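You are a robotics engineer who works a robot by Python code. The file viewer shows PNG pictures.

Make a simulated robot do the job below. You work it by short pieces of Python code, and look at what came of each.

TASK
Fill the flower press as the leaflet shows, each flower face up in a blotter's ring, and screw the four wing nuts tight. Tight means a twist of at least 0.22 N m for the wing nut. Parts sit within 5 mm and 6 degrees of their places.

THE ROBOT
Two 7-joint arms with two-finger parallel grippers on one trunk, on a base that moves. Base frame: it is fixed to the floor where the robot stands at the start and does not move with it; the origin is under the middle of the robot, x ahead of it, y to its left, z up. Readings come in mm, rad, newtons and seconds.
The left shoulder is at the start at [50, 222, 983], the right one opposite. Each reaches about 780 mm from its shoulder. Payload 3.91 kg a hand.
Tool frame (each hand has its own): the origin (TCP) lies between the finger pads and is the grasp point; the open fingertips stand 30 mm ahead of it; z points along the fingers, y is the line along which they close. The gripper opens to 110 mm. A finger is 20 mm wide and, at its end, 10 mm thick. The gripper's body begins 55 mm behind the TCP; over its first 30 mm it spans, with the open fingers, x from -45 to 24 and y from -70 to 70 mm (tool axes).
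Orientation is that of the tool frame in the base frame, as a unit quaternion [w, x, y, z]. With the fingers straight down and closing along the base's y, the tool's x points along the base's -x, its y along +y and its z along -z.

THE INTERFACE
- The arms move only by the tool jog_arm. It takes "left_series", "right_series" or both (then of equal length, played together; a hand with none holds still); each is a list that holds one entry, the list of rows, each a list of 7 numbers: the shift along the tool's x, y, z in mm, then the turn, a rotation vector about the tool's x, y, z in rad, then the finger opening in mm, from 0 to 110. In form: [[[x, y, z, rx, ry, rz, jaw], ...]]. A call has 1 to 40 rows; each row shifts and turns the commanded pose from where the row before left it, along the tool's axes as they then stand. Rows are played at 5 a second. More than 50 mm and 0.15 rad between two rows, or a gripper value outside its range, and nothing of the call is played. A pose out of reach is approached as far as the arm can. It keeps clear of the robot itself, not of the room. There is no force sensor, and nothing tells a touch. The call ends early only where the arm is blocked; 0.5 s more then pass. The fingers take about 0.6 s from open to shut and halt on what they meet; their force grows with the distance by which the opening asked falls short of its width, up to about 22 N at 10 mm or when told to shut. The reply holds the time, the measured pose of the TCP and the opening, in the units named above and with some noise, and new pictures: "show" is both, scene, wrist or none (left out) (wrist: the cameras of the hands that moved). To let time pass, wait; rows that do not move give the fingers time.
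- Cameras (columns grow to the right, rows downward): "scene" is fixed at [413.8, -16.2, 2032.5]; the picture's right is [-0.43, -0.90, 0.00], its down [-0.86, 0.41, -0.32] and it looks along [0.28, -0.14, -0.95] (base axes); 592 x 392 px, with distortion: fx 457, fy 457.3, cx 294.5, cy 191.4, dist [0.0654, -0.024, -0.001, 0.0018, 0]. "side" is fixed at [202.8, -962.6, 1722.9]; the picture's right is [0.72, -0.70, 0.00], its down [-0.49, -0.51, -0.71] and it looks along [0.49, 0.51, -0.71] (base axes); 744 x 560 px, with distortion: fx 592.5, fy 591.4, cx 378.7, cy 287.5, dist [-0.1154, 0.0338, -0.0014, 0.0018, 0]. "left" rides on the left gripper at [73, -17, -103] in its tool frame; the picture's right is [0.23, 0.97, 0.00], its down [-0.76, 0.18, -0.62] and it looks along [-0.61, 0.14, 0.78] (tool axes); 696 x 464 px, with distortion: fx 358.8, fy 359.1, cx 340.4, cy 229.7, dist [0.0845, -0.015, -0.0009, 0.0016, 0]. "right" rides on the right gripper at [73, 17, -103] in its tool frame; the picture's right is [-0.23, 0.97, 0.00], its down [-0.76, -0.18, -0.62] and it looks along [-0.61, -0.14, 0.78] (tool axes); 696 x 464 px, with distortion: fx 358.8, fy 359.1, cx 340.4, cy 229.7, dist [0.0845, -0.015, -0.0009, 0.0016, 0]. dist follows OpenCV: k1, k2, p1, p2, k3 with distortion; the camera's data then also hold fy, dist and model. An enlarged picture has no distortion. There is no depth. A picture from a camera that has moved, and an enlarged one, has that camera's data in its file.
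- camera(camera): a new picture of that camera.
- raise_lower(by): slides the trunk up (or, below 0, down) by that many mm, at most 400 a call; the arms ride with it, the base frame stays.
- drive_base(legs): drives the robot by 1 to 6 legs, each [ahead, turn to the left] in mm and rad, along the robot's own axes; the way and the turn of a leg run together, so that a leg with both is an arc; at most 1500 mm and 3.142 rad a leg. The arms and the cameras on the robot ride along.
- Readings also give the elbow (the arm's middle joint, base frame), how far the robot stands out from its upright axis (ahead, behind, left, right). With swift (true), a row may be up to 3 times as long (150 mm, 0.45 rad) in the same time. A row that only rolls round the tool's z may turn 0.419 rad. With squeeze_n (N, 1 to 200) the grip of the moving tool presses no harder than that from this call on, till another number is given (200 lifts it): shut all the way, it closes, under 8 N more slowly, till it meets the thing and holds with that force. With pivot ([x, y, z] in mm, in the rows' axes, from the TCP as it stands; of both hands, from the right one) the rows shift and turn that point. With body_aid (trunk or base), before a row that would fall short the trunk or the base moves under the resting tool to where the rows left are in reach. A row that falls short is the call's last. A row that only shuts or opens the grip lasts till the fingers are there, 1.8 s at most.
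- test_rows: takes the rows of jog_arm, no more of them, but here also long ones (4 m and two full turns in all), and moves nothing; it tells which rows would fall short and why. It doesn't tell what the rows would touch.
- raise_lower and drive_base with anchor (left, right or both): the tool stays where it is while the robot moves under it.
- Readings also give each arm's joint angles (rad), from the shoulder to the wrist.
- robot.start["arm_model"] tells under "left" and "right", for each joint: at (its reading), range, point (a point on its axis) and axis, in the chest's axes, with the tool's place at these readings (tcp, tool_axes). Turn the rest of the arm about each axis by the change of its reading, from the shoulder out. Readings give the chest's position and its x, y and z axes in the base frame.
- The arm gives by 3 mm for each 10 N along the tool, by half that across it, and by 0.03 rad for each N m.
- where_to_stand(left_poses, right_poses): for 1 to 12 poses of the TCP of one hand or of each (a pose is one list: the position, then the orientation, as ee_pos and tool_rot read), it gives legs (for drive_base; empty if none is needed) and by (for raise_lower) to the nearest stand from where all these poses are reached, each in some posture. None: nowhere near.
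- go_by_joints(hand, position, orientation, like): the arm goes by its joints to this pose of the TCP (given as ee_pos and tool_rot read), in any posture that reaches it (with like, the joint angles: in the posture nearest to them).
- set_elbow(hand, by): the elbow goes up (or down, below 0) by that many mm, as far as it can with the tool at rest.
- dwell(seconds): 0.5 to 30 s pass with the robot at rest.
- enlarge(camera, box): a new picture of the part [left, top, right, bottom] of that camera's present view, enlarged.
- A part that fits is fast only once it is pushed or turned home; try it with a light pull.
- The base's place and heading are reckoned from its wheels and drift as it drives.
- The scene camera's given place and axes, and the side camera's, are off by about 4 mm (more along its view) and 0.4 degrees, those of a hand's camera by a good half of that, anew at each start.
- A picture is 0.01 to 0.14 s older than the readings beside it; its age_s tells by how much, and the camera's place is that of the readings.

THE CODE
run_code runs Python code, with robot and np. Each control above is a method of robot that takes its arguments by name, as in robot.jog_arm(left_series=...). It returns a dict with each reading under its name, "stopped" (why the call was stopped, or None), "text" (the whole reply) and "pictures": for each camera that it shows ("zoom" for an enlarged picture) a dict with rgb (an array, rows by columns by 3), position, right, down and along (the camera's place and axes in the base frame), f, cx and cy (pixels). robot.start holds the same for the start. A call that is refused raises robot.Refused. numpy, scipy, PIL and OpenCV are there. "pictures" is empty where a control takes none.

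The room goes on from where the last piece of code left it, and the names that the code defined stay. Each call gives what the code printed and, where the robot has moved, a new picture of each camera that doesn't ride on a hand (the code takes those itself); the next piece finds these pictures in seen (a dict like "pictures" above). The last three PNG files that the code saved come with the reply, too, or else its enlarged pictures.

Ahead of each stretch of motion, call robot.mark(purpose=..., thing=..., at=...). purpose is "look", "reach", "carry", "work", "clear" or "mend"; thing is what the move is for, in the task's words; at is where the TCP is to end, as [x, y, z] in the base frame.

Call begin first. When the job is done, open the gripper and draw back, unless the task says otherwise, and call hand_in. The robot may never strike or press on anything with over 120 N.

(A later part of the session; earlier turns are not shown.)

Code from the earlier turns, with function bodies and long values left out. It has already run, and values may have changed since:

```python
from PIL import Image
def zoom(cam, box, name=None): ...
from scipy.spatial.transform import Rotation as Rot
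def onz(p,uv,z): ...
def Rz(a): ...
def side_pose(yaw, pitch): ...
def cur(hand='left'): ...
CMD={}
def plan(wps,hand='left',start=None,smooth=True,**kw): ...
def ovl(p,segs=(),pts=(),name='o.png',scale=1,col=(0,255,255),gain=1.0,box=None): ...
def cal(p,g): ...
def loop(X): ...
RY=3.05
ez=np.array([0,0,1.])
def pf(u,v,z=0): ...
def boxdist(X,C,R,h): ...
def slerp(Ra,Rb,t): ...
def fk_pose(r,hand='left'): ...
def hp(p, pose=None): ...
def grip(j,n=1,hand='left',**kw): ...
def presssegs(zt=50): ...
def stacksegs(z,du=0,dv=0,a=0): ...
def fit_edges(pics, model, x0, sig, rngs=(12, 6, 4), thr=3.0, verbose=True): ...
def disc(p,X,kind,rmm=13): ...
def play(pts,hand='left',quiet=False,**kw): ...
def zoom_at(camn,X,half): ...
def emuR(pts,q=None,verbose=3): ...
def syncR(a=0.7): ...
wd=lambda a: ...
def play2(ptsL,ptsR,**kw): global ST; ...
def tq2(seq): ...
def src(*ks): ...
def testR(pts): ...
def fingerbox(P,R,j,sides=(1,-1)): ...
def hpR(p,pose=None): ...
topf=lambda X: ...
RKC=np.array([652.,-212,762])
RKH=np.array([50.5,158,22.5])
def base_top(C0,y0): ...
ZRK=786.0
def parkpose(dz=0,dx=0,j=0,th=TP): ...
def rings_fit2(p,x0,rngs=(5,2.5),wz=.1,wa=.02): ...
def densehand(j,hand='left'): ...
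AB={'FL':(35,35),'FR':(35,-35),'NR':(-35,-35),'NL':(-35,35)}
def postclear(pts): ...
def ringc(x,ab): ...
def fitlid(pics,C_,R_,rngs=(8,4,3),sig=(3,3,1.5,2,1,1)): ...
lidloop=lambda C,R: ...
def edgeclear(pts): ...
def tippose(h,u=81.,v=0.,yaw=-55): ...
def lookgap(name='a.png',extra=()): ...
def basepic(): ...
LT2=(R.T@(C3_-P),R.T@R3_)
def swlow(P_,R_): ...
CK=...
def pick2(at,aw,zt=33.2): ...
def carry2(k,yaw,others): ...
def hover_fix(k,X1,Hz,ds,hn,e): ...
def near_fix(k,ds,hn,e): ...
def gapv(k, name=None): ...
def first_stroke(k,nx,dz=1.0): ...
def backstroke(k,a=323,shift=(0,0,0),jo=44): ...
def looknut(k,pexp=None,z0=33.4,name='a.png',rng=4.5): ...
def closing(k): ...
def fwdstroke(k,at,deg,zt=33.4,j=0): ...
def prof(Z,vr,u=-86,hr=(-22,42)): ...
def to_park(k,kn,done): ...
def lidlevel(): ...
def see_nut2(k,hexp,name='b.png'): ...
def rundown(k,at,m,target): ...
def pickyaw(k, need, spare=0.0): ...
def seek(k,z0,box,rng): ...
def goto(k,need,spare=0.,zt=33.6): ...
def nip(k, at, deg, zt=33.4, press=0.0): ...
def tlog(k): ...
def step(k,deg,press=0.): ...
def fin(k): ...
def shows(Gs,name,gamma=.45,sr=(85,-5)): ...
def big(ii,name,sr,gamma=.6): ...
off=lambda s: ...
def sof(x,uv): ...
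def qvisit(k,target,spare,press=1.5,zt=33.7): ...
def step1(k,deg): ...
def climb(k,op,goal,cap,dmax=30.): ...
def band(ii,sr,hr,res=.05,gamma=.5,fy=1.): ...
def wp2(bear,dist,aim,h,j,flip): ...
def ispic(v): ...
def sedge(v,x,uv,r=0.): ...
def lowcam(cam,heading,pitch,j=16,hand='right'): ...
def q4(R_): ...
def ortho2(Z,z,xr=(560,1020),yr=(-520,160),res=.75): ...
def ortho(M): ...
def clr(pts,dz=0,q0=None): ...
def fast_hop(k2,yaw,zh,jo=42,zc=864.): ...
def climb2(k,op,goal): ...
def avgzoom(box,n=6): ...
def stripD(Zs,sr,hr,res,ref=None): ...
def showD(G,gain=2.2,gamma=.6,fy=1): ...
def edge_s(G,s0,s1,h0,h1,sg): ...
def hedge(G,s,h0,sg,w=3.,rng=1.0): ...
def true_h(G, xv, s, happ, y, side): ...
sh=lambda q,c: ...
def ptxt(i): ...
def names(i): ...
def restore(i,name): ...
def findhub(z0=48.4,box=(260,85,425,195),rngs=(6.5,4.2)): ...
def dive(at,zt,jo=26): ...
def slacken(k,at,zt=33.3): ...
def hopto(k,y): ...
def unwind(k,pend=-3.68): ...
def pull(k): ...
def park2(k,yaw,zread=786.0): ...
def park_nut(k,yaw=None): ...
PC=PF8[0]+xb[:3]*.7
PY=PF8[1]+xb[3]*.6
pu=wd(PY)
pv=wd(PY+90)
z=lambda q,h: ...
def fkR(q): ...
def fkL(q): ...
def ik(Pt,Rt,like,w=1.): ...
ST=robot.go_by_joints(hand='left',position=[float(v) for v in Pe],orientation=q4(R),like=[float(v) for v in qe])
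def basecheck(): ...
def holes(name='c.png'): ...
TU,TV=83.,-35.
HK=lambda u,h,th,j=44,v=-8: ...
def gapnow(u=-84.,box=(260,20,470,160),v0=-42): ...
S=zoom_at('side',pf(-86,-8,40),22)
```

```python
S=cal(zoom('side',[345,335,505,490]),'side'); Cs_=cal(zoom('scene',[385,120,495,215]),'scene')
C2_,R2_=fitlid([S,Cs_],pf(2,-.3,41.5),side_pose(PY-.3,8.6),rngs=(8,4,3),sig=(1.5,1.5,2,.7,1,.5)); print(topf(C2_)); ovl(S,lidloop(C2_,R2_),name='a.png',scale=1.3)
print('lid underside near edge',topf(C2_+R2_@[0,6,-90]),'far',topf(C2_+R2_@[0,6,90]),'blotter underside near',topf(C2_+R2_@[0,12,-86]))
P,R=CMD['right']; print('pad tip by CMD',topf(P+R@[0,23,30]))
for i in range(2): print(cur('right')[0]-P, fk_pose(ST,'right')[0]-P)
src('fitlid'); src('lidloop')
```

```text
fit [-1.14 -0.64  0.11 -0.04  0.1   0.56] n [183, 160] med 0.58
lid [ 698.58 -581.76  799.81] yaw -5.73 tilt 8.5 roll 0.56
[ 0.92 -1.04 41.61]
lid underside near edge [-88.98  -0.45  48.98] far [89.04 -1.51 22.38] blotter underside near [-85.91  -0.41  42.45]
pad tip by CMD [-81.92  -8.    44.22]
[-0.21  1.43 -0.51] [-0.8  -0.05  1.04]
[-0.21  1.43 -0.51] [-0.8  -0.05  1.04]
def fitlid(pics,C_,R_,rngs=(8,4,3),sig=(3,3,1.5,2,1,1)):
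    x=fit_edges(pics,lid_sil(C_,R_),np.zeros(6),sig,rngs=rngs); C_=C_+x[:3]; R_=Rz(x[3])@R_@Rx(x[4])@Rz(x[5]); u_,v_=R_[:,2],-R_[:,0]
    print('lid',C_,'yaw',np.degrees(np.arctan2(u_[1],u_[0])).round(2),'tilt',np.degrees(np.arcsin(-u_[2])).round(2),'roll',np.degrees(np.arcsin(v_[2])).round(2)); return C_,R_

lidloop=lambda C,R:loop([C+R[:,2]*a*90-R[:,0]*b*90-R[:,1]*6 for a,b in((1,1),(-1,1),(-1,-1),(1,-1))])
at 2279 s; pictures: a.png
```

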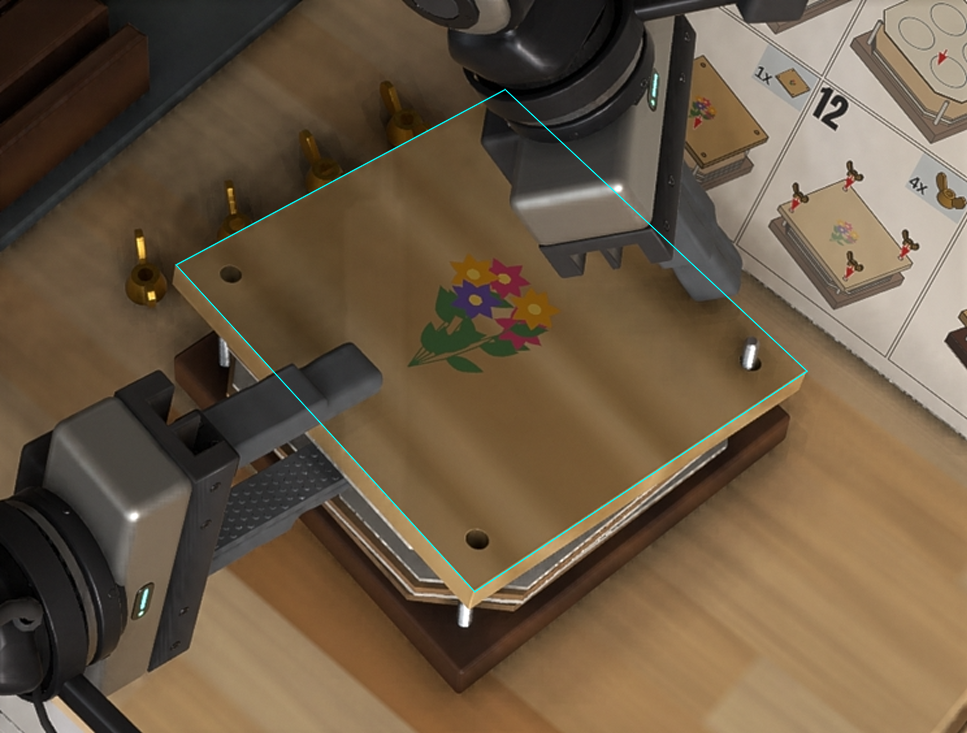

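```python
P,R=CMD['right']; CMD['right']=(P-ez*2.3,R)
hk=lambda u,th,he,j=44:HK(u,he+.9-(u+84)*np.tan(np.radians(th)),th,j)
print(topf(CMD['right'][0]+R@[0,22,30]),topf(hk(-81.7,12.6,42.4)[0]+R@[0,22,30]))
ptsL=[tippose(h,TU-.4,TV) for h in(37.8,37.1,36.7)]
ptsR=[hk(-81.7,12.6,42.45),hk(-81.5,12.4,42.3),hk(-80.3,11.8,41.9),hk(-78.5,10.9,41.3),hk(-76.2,9.9,40.6),hk(-73.5,8.9,39.9),hk(-70.5,8.1,39.4),hk(-67.5,7.6,39.1),hk(-64.8,7.3,38.95),hk(-62.4,7.2,38.9),hk(-60.8,7.2,38.85)]
print(testR(ptsR),edgeclear(ptsR)); play2(ptsL,ptsR)
Z=lookgap(); print(gapnow()[0]); holes(); S=cal(zoom('side',[345,335,505,490]),'side'); ovl(S,presssegs(49.5)[:4],name='b.png',scale=1.2); basecheck()
```

```text
[-81.7  -8.   42.9] [-81.7   -8.    42.79]
every row is in reach [32.7, 32.2, 30.6, 28.3, 25.7, 23.1, 21.0, 19.7, 18.8, 18.3, 18.1]
left 2282.0 [ 774.3 -618.1  827.2] [ 1.22 -0.05  1.32] [0.17 0.03 0.19] 0.1 [1.197, 0.363, -0.922, 0.78, 0.778, -1.164, -2.761]
right 2282.0 [ 610.7 -579.5  823.6] [1.1  0.86 2.99] [-0.09  0.5  -0.01] 45.9 [0.911, 0.117, -1.278, 1.133, 0.049, -0.026, -0.719]
-50 [(44.84, 20.8), (41.16, 30.2), (38.96, 47.5), (31.84, 18.5), (27.6, 15.6), (24.8, 13.9), (18.08, 16.2), (16.16, 20.4), (14.96, 16.0), (11.04, 22.4), (8.92, 35.5), (5.92, 84.1)]
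-35 [(57.32, 18.1), (45.0, 21.9), (41.28, 25.2), (39.12, 35.8), (30.2, 5.0), (18.0, 16.3), (16.08, 18.1), (14.84, 14.6), (10.92, 21.0), (8.76, 28.2), (6.04, 22.3), (5.36, 108.2)]
[(41.05, 38.9), (17.55, 15.65)]
base shift px (np.int64(0), np.int64(0), 0.96)
at 2282 s; pictures: scene, side, a.png, c.png, b.png
```

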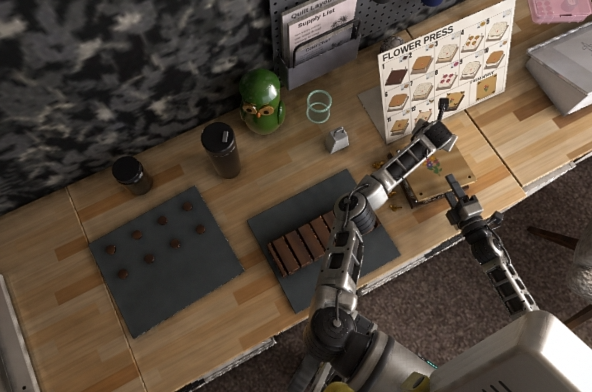

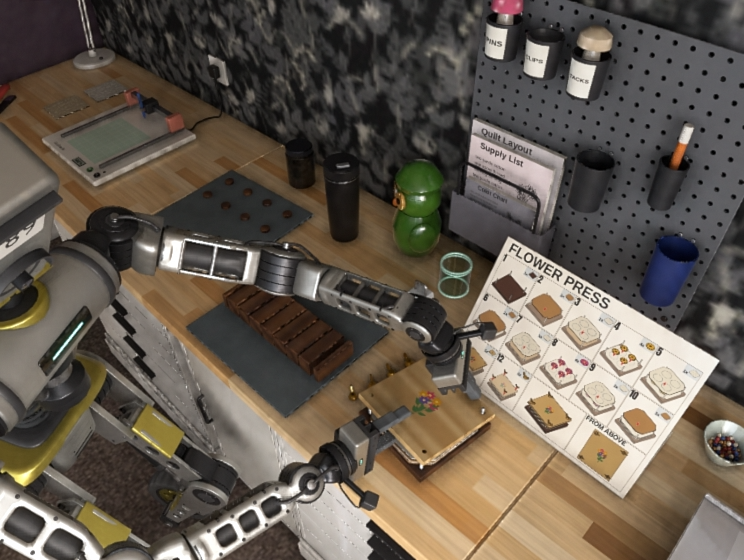

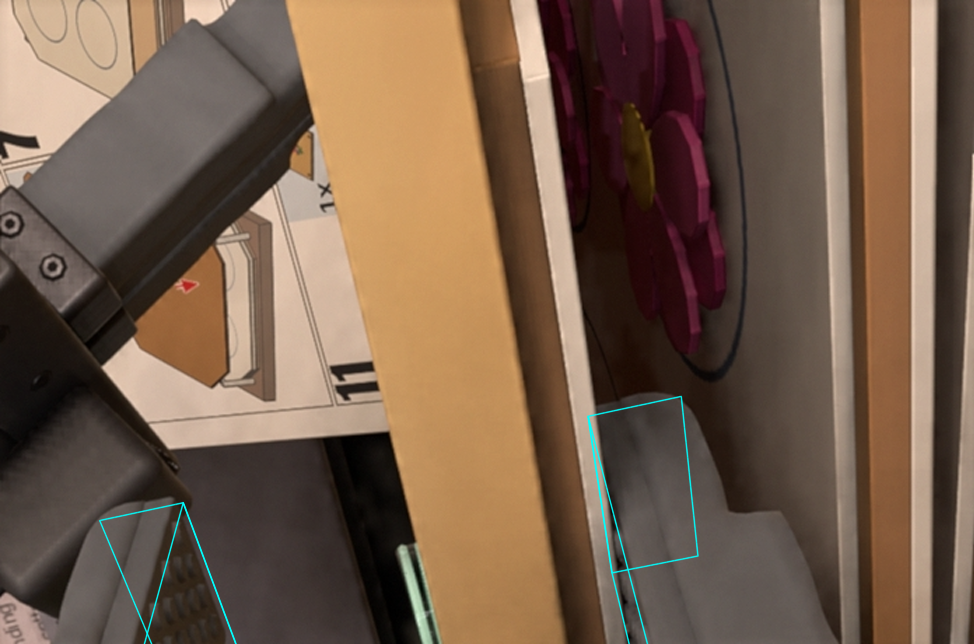

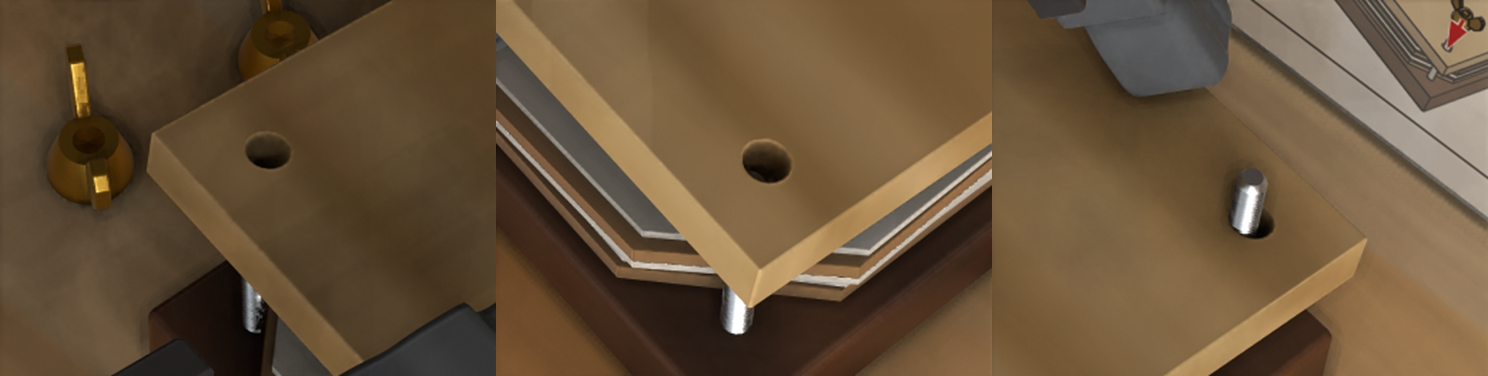

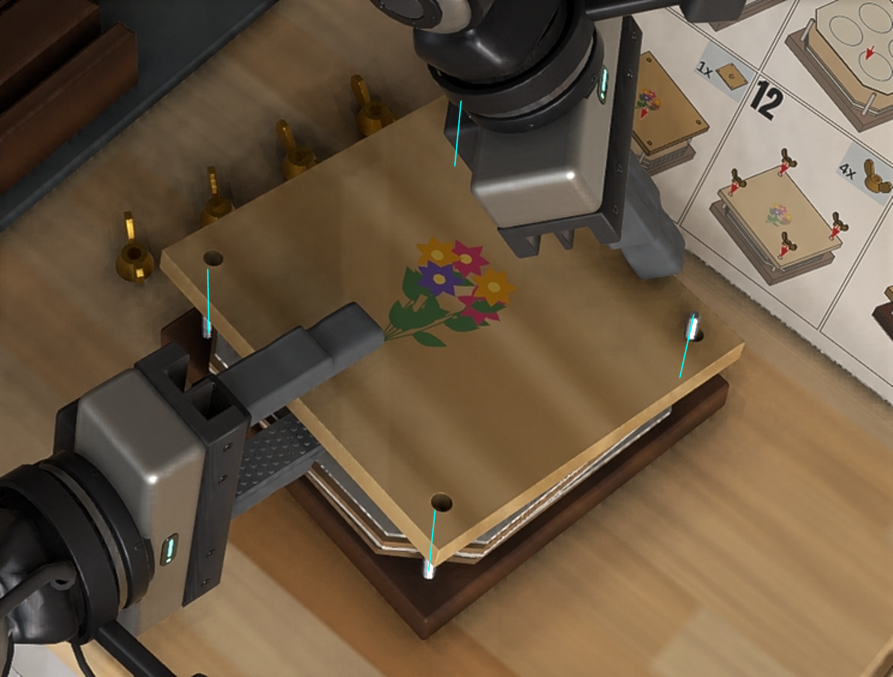

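```python
hs_=38.95-(23.2)*np.tan(np.radians(7.2))
ptsR=[HK(-60.8,hs_+d,7.2,j) for j,d in((41,.8),(36,.7),(30.5,.6),(25.5,.5),(21.5,.4),(19,.2))]; Pg,Rg,_=HK(-60.8,hs_,7.2,17.3); ptsR+=[(Pg,Rg,16),(Pg,Rg,0)]
ptsL=[tippose(h,TU-.4,TV) for h in(37.8,40)]+plan([tippose(134,78,1)],start=tippose(40,TU-.4,TV),v=26,acc=7)
print(len(ptsL),len(ptsR),tq2(ptsL),postclear(ptsL),edgeclear([(p[0],p[1],max(p[2],17.3)) for p in ptsR])); play2(ptsL,ptsR,squeeze_n=200); grip(0,1,'right')
Z=lookgap(); S=cal(zoom('side',[345,335,505,490]),'side'); Cs_=cal(zoom('scene',[385,120,495,215]),'scene')
LW=hp(zoom('left',(150,30,660,370)))
C2_,R2_=fitlid([S,Cs_],pf(1.5,-1,39.5),side_pose(PY-.3,7.2),rngs=(8,4,3),sig=(1.5,1.5,2,.7,1,.5)); print(topf(C2_))
holes('b.png'); ovl(LW,presssegs(49.5)[:4]+lidloop(C2_,R2_),name='c.png',scale=1.2); basecheck()
```

```text
9 8 every row is in reach 19.9 [16.6, 14.0, 11.2, 8.6, 6.5, 5.0, 4.0, 4.0]
left 2284.3 [ 771.1 -581.2  923.5] [-0.78  0.57  0.32] [ 0.12 -0.07  0.21] 0.1 [1.264, 0.525, -0.871, 1.101, 0.834, -1.435, -2.697]
right 2284.3 [ 607.2 -579.7  809.3] [-0.73  0.5   2.74] [-0.09  0.38 -0.  ] 17.7 [0.878, 0.103, -1.257, 1.096, 0.026, 0.007, -0.738]
t=2284.6 P [ 607.3 -579.7  809.3] dP [-0.63  0.5   2.74] dR [-0.09  0.38 -0.  ] jaw 17.7 q [ 0.88  0.1  -1.26  1.1   0.03  0.01 -0.74] elb [ 141. -519.  888.] chest z 1071.5
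-50 [(40.92, 26.4), (38.88, 17.3), (25.08, 11.6), (24.04, 28.3), (23.44, 12.0), (21.6, 12.2), (17.08, 16.6), (15.16, 16.8), (14.24, 17.0), (10.24, 26.7), (8.12, 34.3), (5.16, 26.1)]
-35 [(57.36, 14.7), (45.36, 11.6), (44.76, 7.8), (40.96, 22.6), (38.92, 17.1), (33.64, 10.2), (17.04, 15.2), (15.12, 15.6), (14.16, 14.1), (10.16, 24.8), (8.0, 35.8), (5.28, 22.8)]
fit [-0.63 -0.31  0.46  0.35 -0.27  0.23] n [197, 147] med 0.42
lid [ 698.53 -582.09  798.16] yaw -5.34 tilt 7.47 roll 0.23
[ 0.9  -1.37 39.96]
base shift px (np.int64(0), np.int64(0), 0.95)
at 2289 s; pictures: scene, side, a.png, b.png, c.png
```

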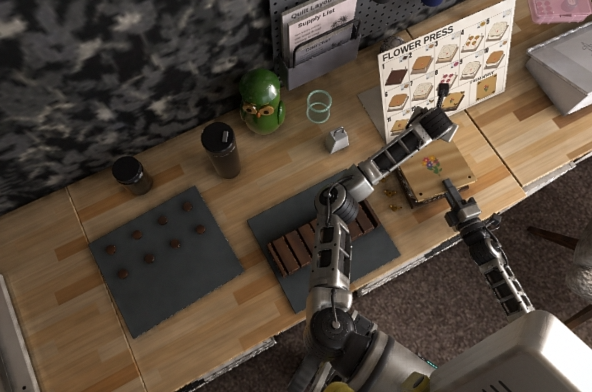

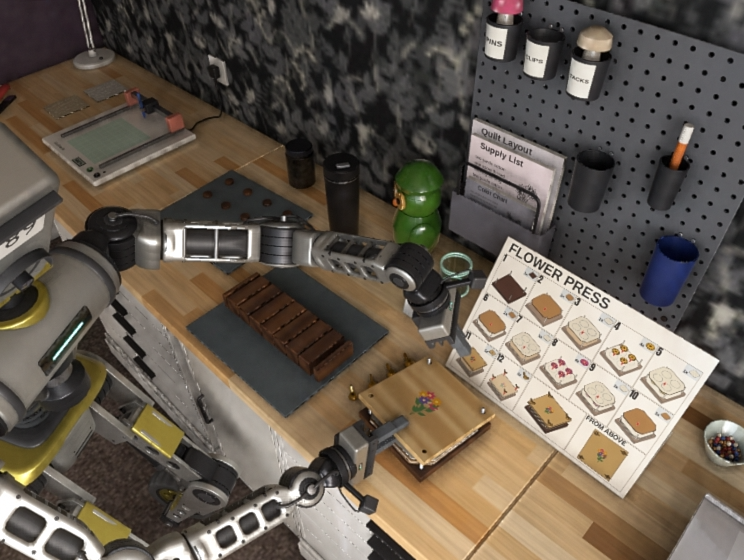

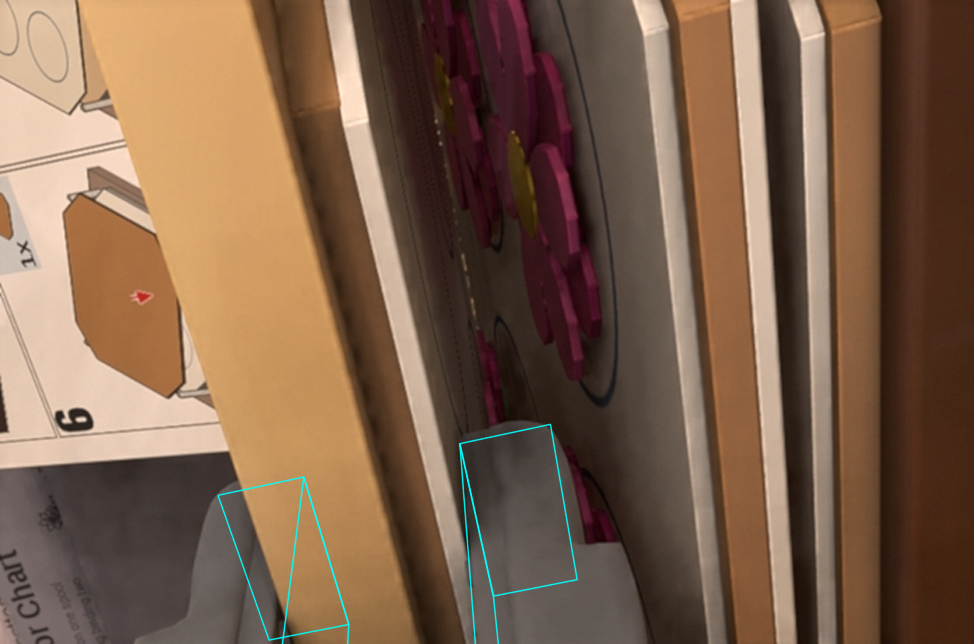

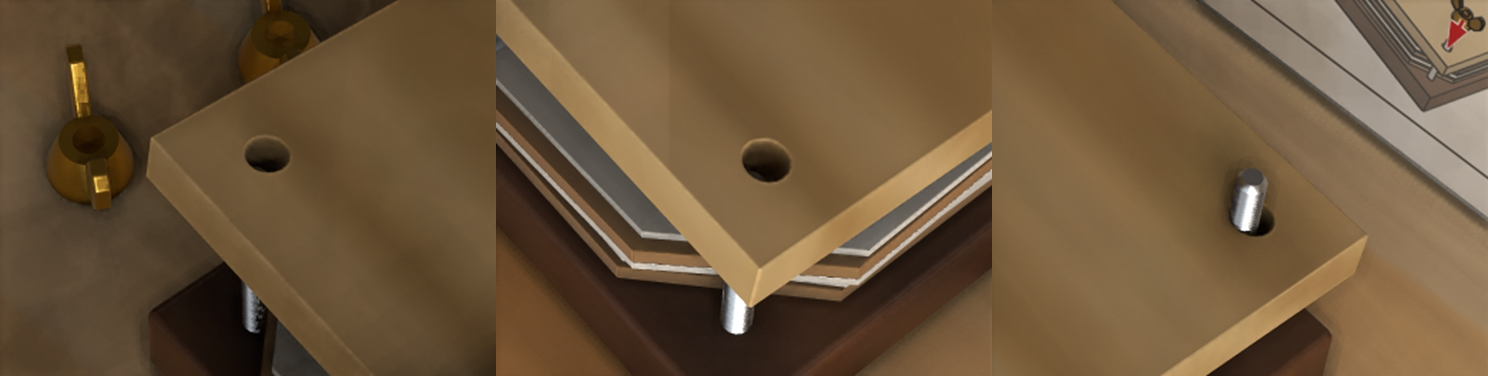

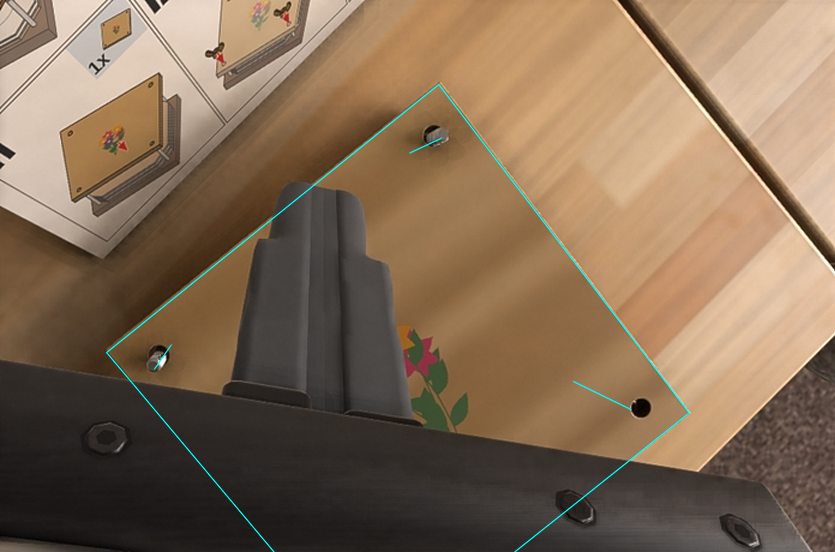

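```python
P,R=CMD['right']; G0=(P.copy(),R.copy()); LT=(R.T@(C2_-P),R.T@R2_); print(LT[0])
F0=pf(74,-8,30); FH=R.T@(F0-P); DS=-pu*1.0+pv*1.2
def aboutF(dz,th,s=1,F0=F0,FH=FH): R_=side_pose(PY,th); return F0+DS*s+ez*dz-R_@FH,R_,0
pts=[aboutF(.4,7.2,.3),aboutF(1.1,7.1,.7),aboutF(2.2,7.0)]+plan([aboutF(8,6.4),aboutF(16,4.6),aboutF(24,3)],hand='right',start=aboutF(2.2,7.0),v=4,acc=3,w=0.02)
print(len(pts),testR(pts),edgeclear([(p[0],p[1],17.5) for p in pts]))
robot.mark(purpose='mend',thing='lid',at=[float(v) for v in aboutF(56,2)[0]])
play(pts,'right'); s=basecheck(); Image.fromarray(basepic()).save('c.png')
if abs(s[0])+abs(s[1])<12:
    play(plan([aboutF(36,2.5),aboutF(56,2)],hand='right',v=8,acc=4),'right'); basecheck()
zoom('side',[345,325,510,490],'a.png'); zoom('right',[200,0,560,240],'b.png')
```

```text
[-6.63 -2.99 90.72]
8 every row is in reach [4.4, 4.7, 5.4, 7.6, 9.4, 9.7, 10.6, 11.5]
t=2292.9 P [ 606.  -579.4  821.7] dP [-0.15 -0.57  3.16] dR [ 0.12  0.78 -0.23] jaw 17.6 q [ 0.82  0.1  -1.17  1.12 -0.01  0.04 -0.78] elb [ 138. -512.  875.] chest z 1071.5
base shift px (np.int64(-4), np.int64(3), 0.91)
t=2294.8 P [ 605.7 -576.5  849.2] dP [-0.36  2.32  1.53] dR [-0.12  0.82 -0.28] jaw 17.6 q [ 0.86  0.13 -1.18  1.2   0.   -0.02 -0.75] elb [ 134. -520.  883.] chest z 1071.5
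base shift px (np.int64(-4), np.int64(3), 0.91)
at 2295 s; pictures: scene, side, c.png, a.png, b.png
```

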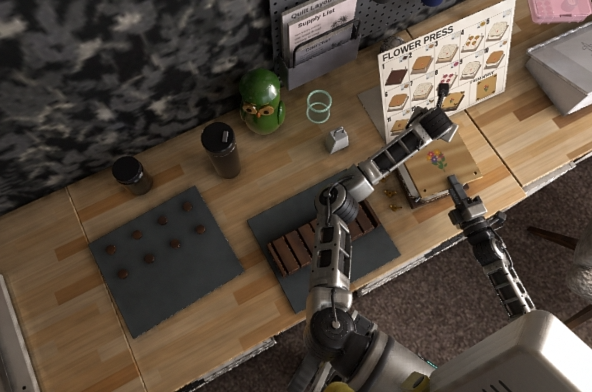

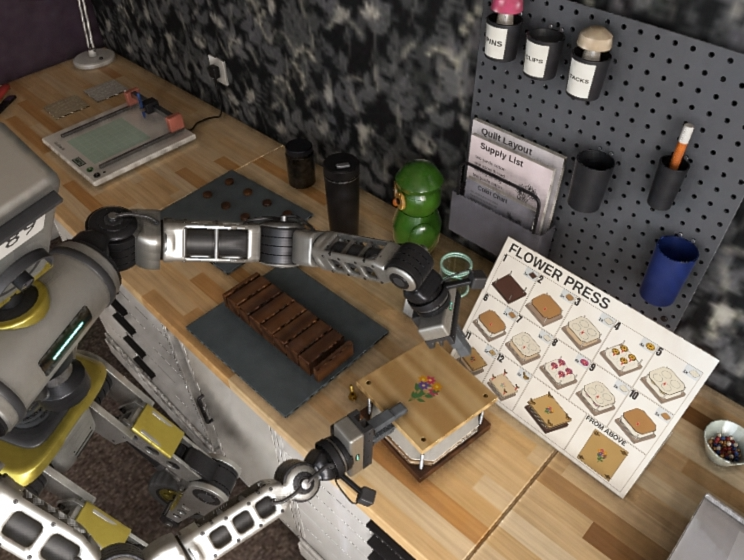

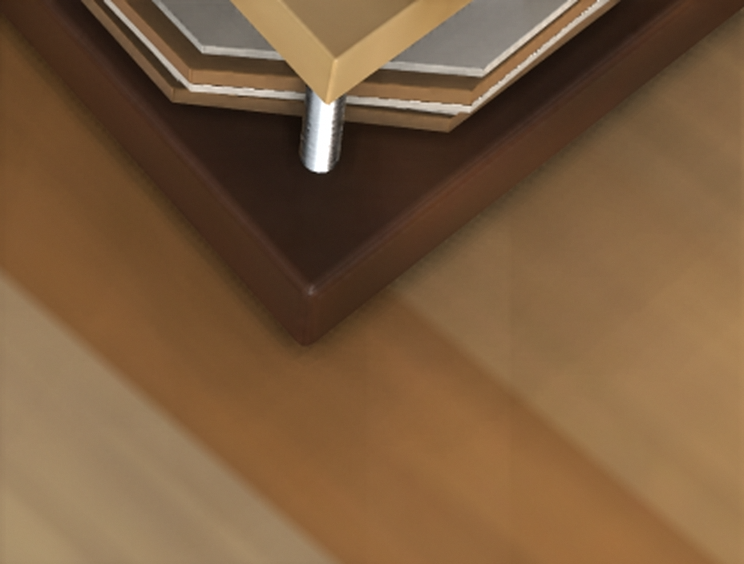

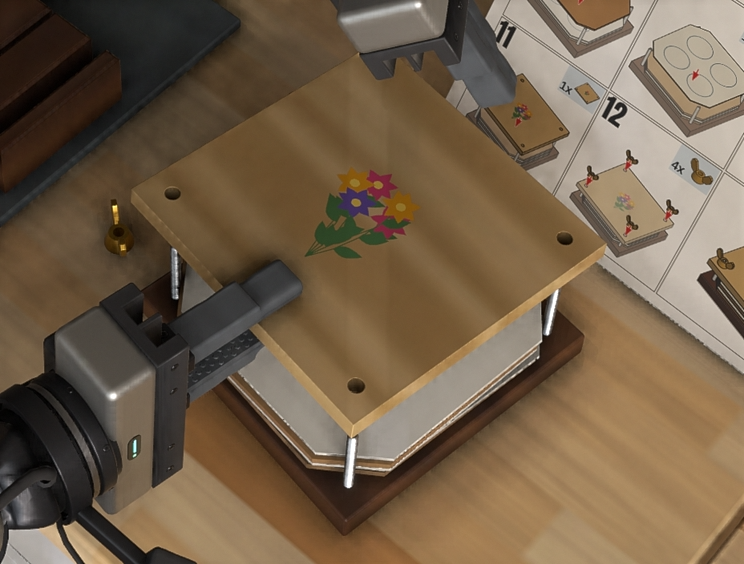

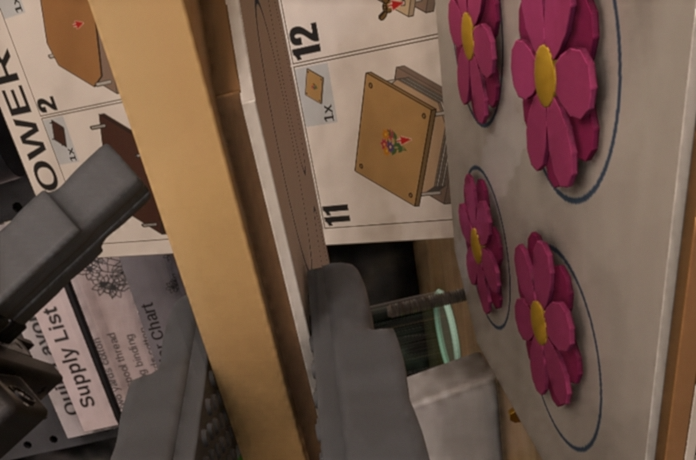

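```python
for i in range(1): syncR(.5)
P,R=CMD['right']; S=cal(zoom('side',[345,325,510,490]),'side'); Cs_=cal(zoom('scene',[385,115,500,215]),'scene')
LT2old=LT2
C3_,R3_=fitlid([S,Cs_],P+R@LT[0]-ez*2,R@LT[1],rngs=(10,5,3),sig=(2,2,3,1,2,1)); LT2=(R.T@(C3_-P),R.T@R3_); print(LT2[0],np.degrees(Rot.from_matrix(LT2[1]).as_rotvec()),'old',LT2old[0],np.degrees(Rot.from_matrix(LT2old[1]).as_rotvec()))
ovl(S,lidloop(C3_,R3_),name='c.png',scale=1.1)
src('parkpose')
Pk,Rk,_=parkpose(16,-4,th=6.)
pts=plan([(P+[-10,75,4],slerp(R,Rk,.3),0),(np.array([568,-335,850.]),slerp(R,Rk,.9),0),(Pk,Rk,0)],hand='right',v=34,acc=7)
print(len(pts),testR(pts+plan([parkpose(0,-4,th=6.)],hand='right',start=pts[-1])),edgeclear(pts))
print('over posts',[round(float(boxdist(swlow(*p[:2]),PC+[0,0,15],Rz(PY),[78,78,34.5]).min())) for p in pts]); print('over rack',[round(float(boxdist(swlow(*p[:2]),RKC+[0,0,1.5],Rz(RY),RKH).min())) for p in pts])
HL_=CMD['left'][0]+densehand(0)@CMD['left'][1].T; print('to left hand',[round(float(np.linalg.norm((swlow(*p[:2])+ez*18)[:,None]-HL_[None],axis=2).min())) for p in pts]); o=emuR(pts,verbose=4)
Q=[[RKC+Rz(RY)@(RKH*[a,b,c])+[0,0,1.5] for a,b in((1,1),(-1,1),(-1,-1),(1,-1))] for c in(1,-1)]; rks=loop(Q[0])+loop(Q[1])
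S=cal(zoom('side',[215,265,385,400]),'side'); ovl(S,rks,name='b.png',scale=1.1)
print(ST['left_elbow'])
```

```text
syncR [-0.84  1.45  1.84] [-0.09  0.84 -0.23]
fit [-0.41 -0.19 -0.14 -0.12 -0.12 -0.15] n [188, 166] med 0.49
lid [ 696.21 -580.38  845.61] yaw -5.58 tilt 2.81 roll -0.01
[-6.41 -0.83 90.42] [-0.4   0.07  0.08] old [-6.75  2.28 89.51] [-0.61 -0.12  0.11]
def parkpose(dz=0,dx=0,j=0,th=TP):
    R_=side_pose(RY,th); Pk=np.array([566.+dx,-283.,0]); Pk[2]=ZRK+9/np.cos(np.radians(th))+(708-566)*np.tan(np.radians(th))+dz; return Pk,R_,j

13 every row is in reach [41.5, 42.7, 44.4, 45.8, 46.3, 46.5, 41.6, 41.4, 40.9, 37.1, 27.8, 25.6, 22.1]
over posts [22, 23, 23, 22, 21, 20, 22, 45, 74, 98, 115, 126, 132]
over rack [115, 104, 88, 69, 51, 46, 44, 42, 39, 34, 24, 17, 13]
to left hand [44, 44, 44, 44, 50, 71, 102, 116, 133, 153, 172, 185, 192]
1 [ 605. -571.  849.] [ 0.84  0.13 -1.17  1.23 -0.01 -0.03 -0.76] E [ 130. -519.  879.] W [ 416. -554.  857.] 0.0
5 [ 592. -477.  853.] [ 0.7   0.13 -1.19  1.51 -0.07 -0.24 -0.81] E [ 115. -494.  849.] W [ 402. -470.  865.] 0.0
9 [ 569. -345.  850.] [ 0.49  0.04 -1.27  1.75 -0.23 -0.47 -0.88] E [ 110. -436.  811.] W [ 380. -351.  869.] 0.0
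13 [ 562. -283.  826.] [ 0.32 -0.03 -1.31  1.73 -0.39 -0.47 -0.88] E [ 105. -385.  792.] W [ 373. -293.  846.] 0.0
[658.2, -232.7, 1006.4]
at 2300 s; pictures: scene, side, c.png, b.png
```

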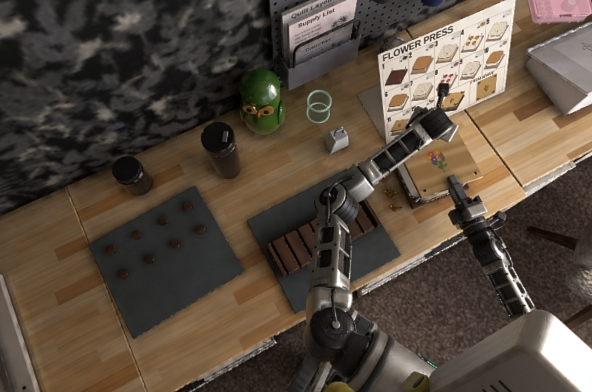

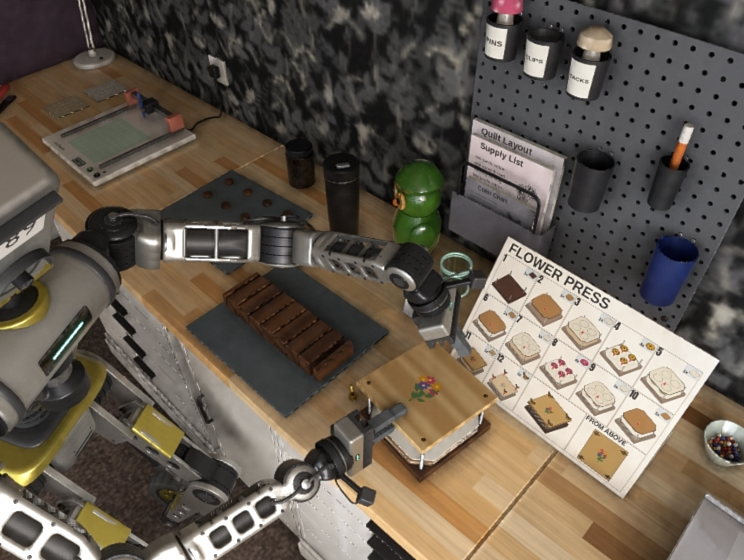

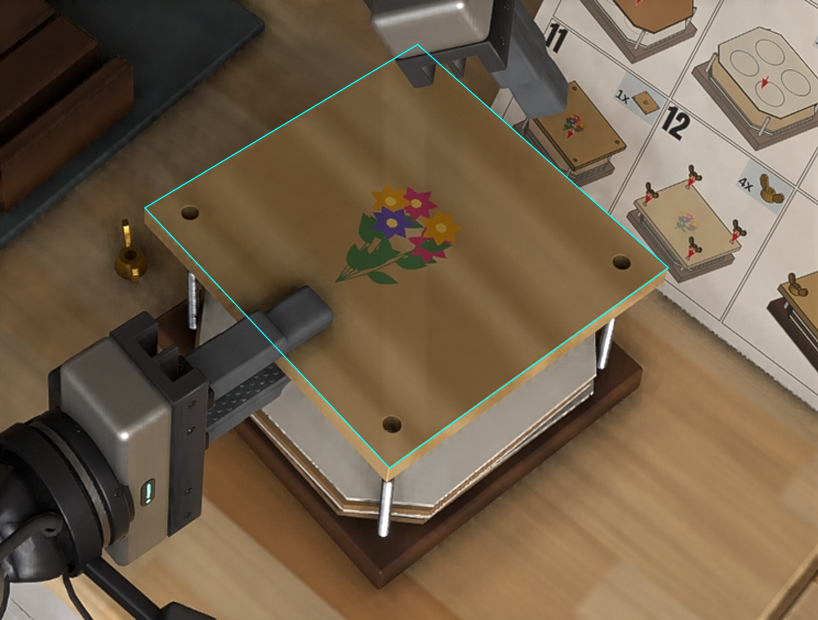

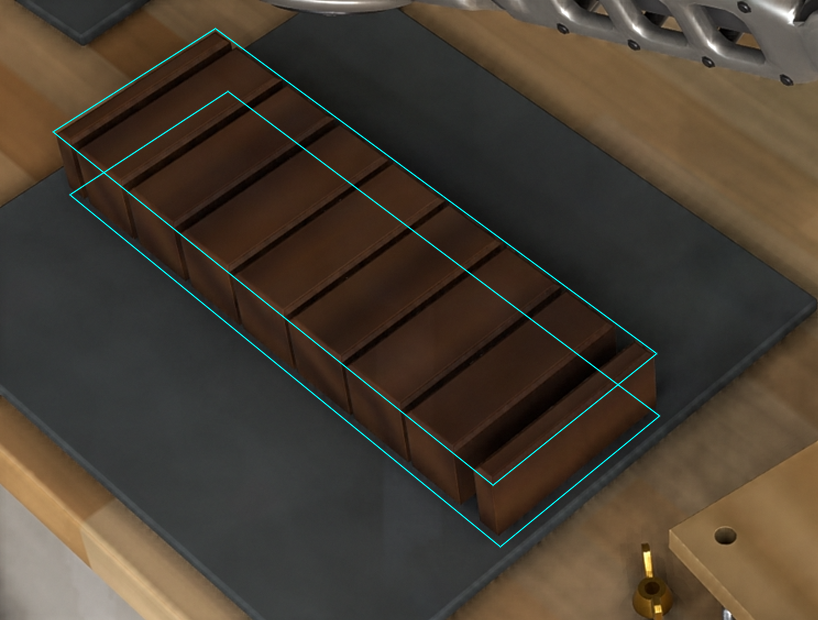

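```python
Pe,Re,_=parkpose(3.5,-4,th=6.)
pts2=pts[:-1]+plan([(Pk-ez*2,Rk,0),(Pe,Re,0)],hand='right',start=pts[-2],v=5,acc=3); print(len(pts2),testR(pts2),edgeclear([(p[0],p[1],17.5) for p in pts2[-4:]]))
robot.mark(purpose='mend',thing='lid',at=[float(v) for v in Pe])
play(pts2,'right'); P,R=CMD['right']
Z=hpR(zoom('right',[280,0,580,200])); ovl(Z,rks+fingerbox(P,R,17.5),name='a.png',scale=1.3,gain=1.4)
S=cal(zoom('side',[215,265,385,400]),'side'); C4_,R4_=fitlid([S,cal(zoom('scene',[295,175,410,275]),'scene')],P+R@LT2[0],R@LT2[1],rngs=(10,5,3),sig=(3,3,3,1,2,1)); print(R.T@(C4_-P)); ovl(S,lidloop(C4_,R4_),name='b.png',scale=1.2)
print('ZRK',ZRK,'underside at far rack edge',[(C4_+R4_@[0,12,s]).round(1) for s in(-50,0,56)], 'old CK',CK)
S=cal(zoom('side',[345,350,505,495]),'side'); Image.fromarray(S['rgb']).resize((1042,790),Image.BICUBIC).save('c.png')
```

```text
17 every row is in reach [21.3, 16.8, 12.3, 9.6]
t=2305.7 P [ 562.8 -283.7  815.6] dP [ 0.8  -0.7   2.13] dR [-0.02  0.13 -0.01] jaw 17.6 q [ 0.31 -0.02 -1.31  1.7  -0.43 -0.44 -0.86] elb [ 102. -383.  792.] chest z 1071.2
fit [0.77 0.56 2.89 0.02 0.42 0.06] n [211, 129] med 0.33
lid [ 652.31 -271.25  807.74] yaw 3.0 tilt 5.98 roll 0.13
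[-6.93 -3.79 90.91]
ZRK 786.0 underside at far rack edge [array([ 601.4, -273.9,  801. ]), array([ 651.1, -271.3,  795.8]), array([ 706.7, -268.4,  790. ])] old CK [ 651.48 -270.5   798.64]
at 2308 s; pictures: scene, side, a.png, b.png, c.png
```

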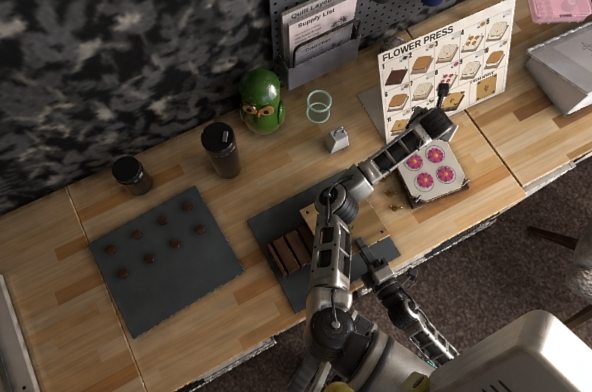

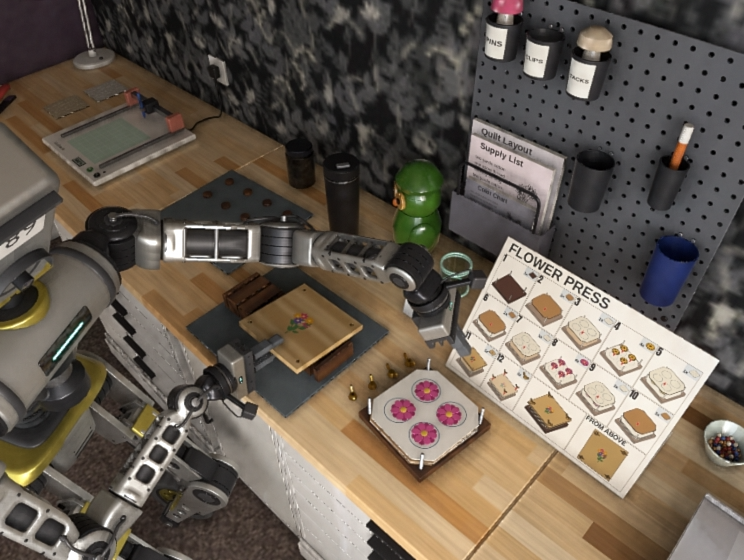

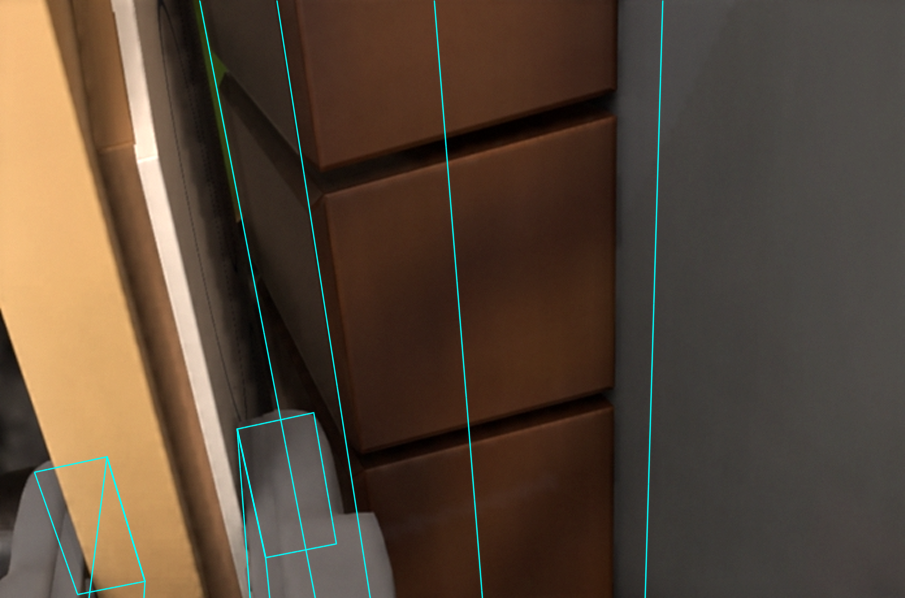

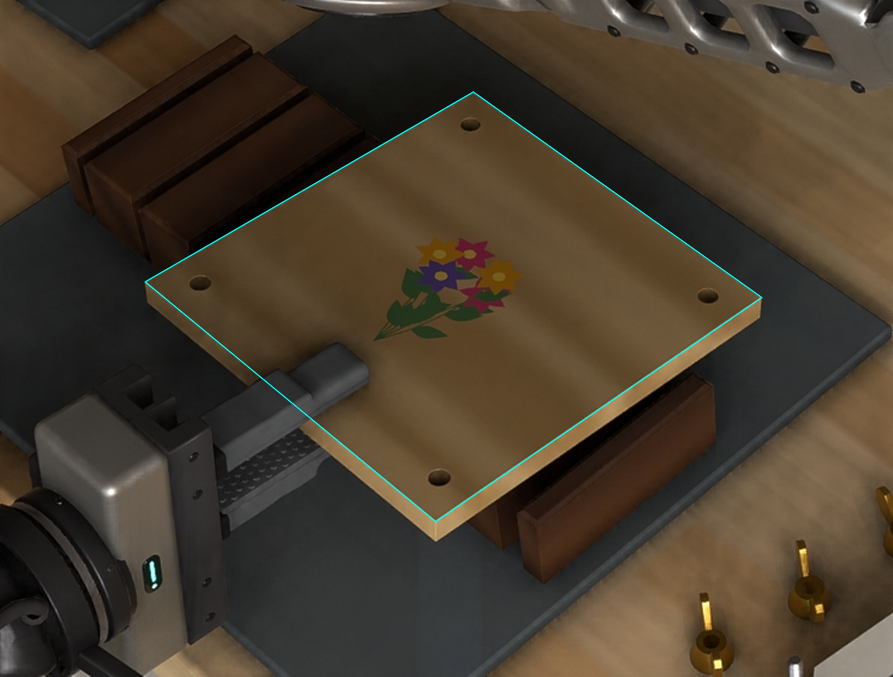

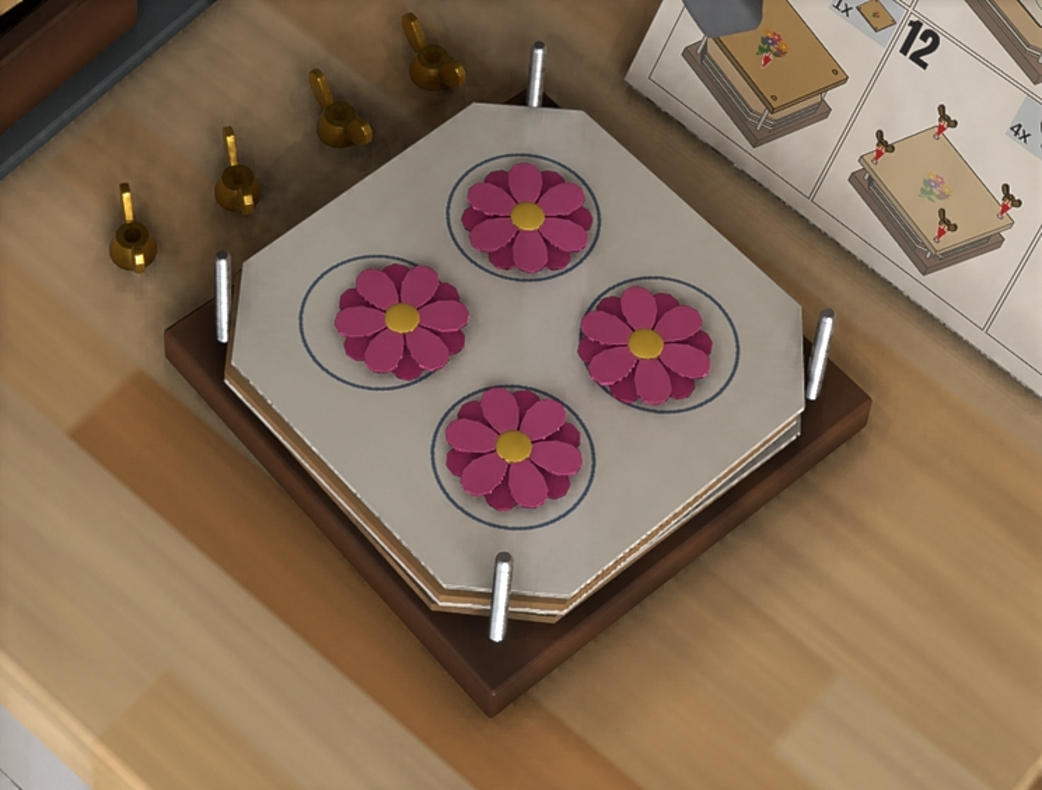

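```python
P,R=CMD['right']; P=P-ez*3.0; GK=(P.copy(),R.copy()); fw=wd(RY)
play([(P+ez*1.6,R,0),(P+ez*.5,R,0)]+[(P+fw*f_-ez*dz_,R,j) for j,f_,dz_ in((19,0,.5),(24,.1,.8),(30,.3,.8),(36,.5,.8),(42,.7,.8),(47,.9,.8),(52,.9,.8),(55,.9,.8))],'right')
P,R=CMD['right']; Z=hpR(zoom('right',[230,0,580,240])); ovl(Z,fingerbox(P,R,ST['right_opening']),name='a.png',scale=1.3,gain=1.3)
Sk_=cal(zoom('side',[215,265,385,400]),'side'); CK,RK=fitlid([Sk_,cal(zoom('scene',[295,175,410,275]),'scene')],np.array([652.5,-271,799]),side_pose(3.05,0),sig=(3,3,1.5,1,.3,.3)); ovl(Sk_,lidloop(CK,RK),name='b.png',scale=1.1)
S=cal(zoom('side',[345,350,505,495]),'side'); xb=fit_edges([S],base_top(PC,PY),[0,0,0,0],(3,3,.01,1.5),rngs=(6,4,3))
PC=PC+[xb[0],xb[1],0]; PY=PY+xb[3]*.7; pu,pv=wd(PY),wd(PY+90); print(PC,PY)
xm=rings_fit2(S,[2,0,3,17.6],rngs=(6,4,2.5),wz=30)
PF={}
for k,uv in dict(FL=(527,216),FR=(645,343),NR=(514,446),NL=(402,318)).items():
    X=onz(S,(np.array(uv)+.5)/1.4-.5,PC[2]+17.6+3.7); uv2,r_=disc(S,X,'p'); PF[k]=topf(onz(S,uv2,X[2]))[:2]; print(k,'off nominal',PF[k]-AB[k],'off ring',PF[k]-ringc(xm,AB[k]))
ovl(S,stacksegs(17.6,*xm[:3])+presssegs(49.5)[:4],name='c.png',scale=1.4)
```

```text
t=2312.9 P [ 563.9 -283.4  814.7] dP [ 1.   -0.45  5.03] dR [ 0.05 -0.26  0.05] jaw 55.0 q [ 0.3  -0.03 -1.31  1.68 -0.44 -0.41 -0.85] elb [ 102. -381.  788.] chest z 1071.3
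fit [-1.54 -0.36 -0.45 -0.08  0.13  0.09] n [212, 144] med 0.43
lid [ 650.96 -271.36  798.55] yaw 2.97 tilt -0.13 roll 0.09
fit [-0.27  0.08 -0.   -0.17] n [60] med 0.05
[ 697.5  -580.56  758.2 ] -5.506323517604914
rings [ 0.63  0.55  1.14 17.6 ] 216 0.1
FL off nominal [-0.72 -1.36] off ring [-0.64 -2.6 ]
FR off nominal [-4.35  2.47] off ring [-5.67  1.21]
NR off nominal [2.21 0.86] off ring [0.88 0.99]
NL off nominal [ 5.67 -6.13] off ring [ 5.73 -5.98]
at 2313 s; pictures: scene, side, a.png, b.png, c.png
```

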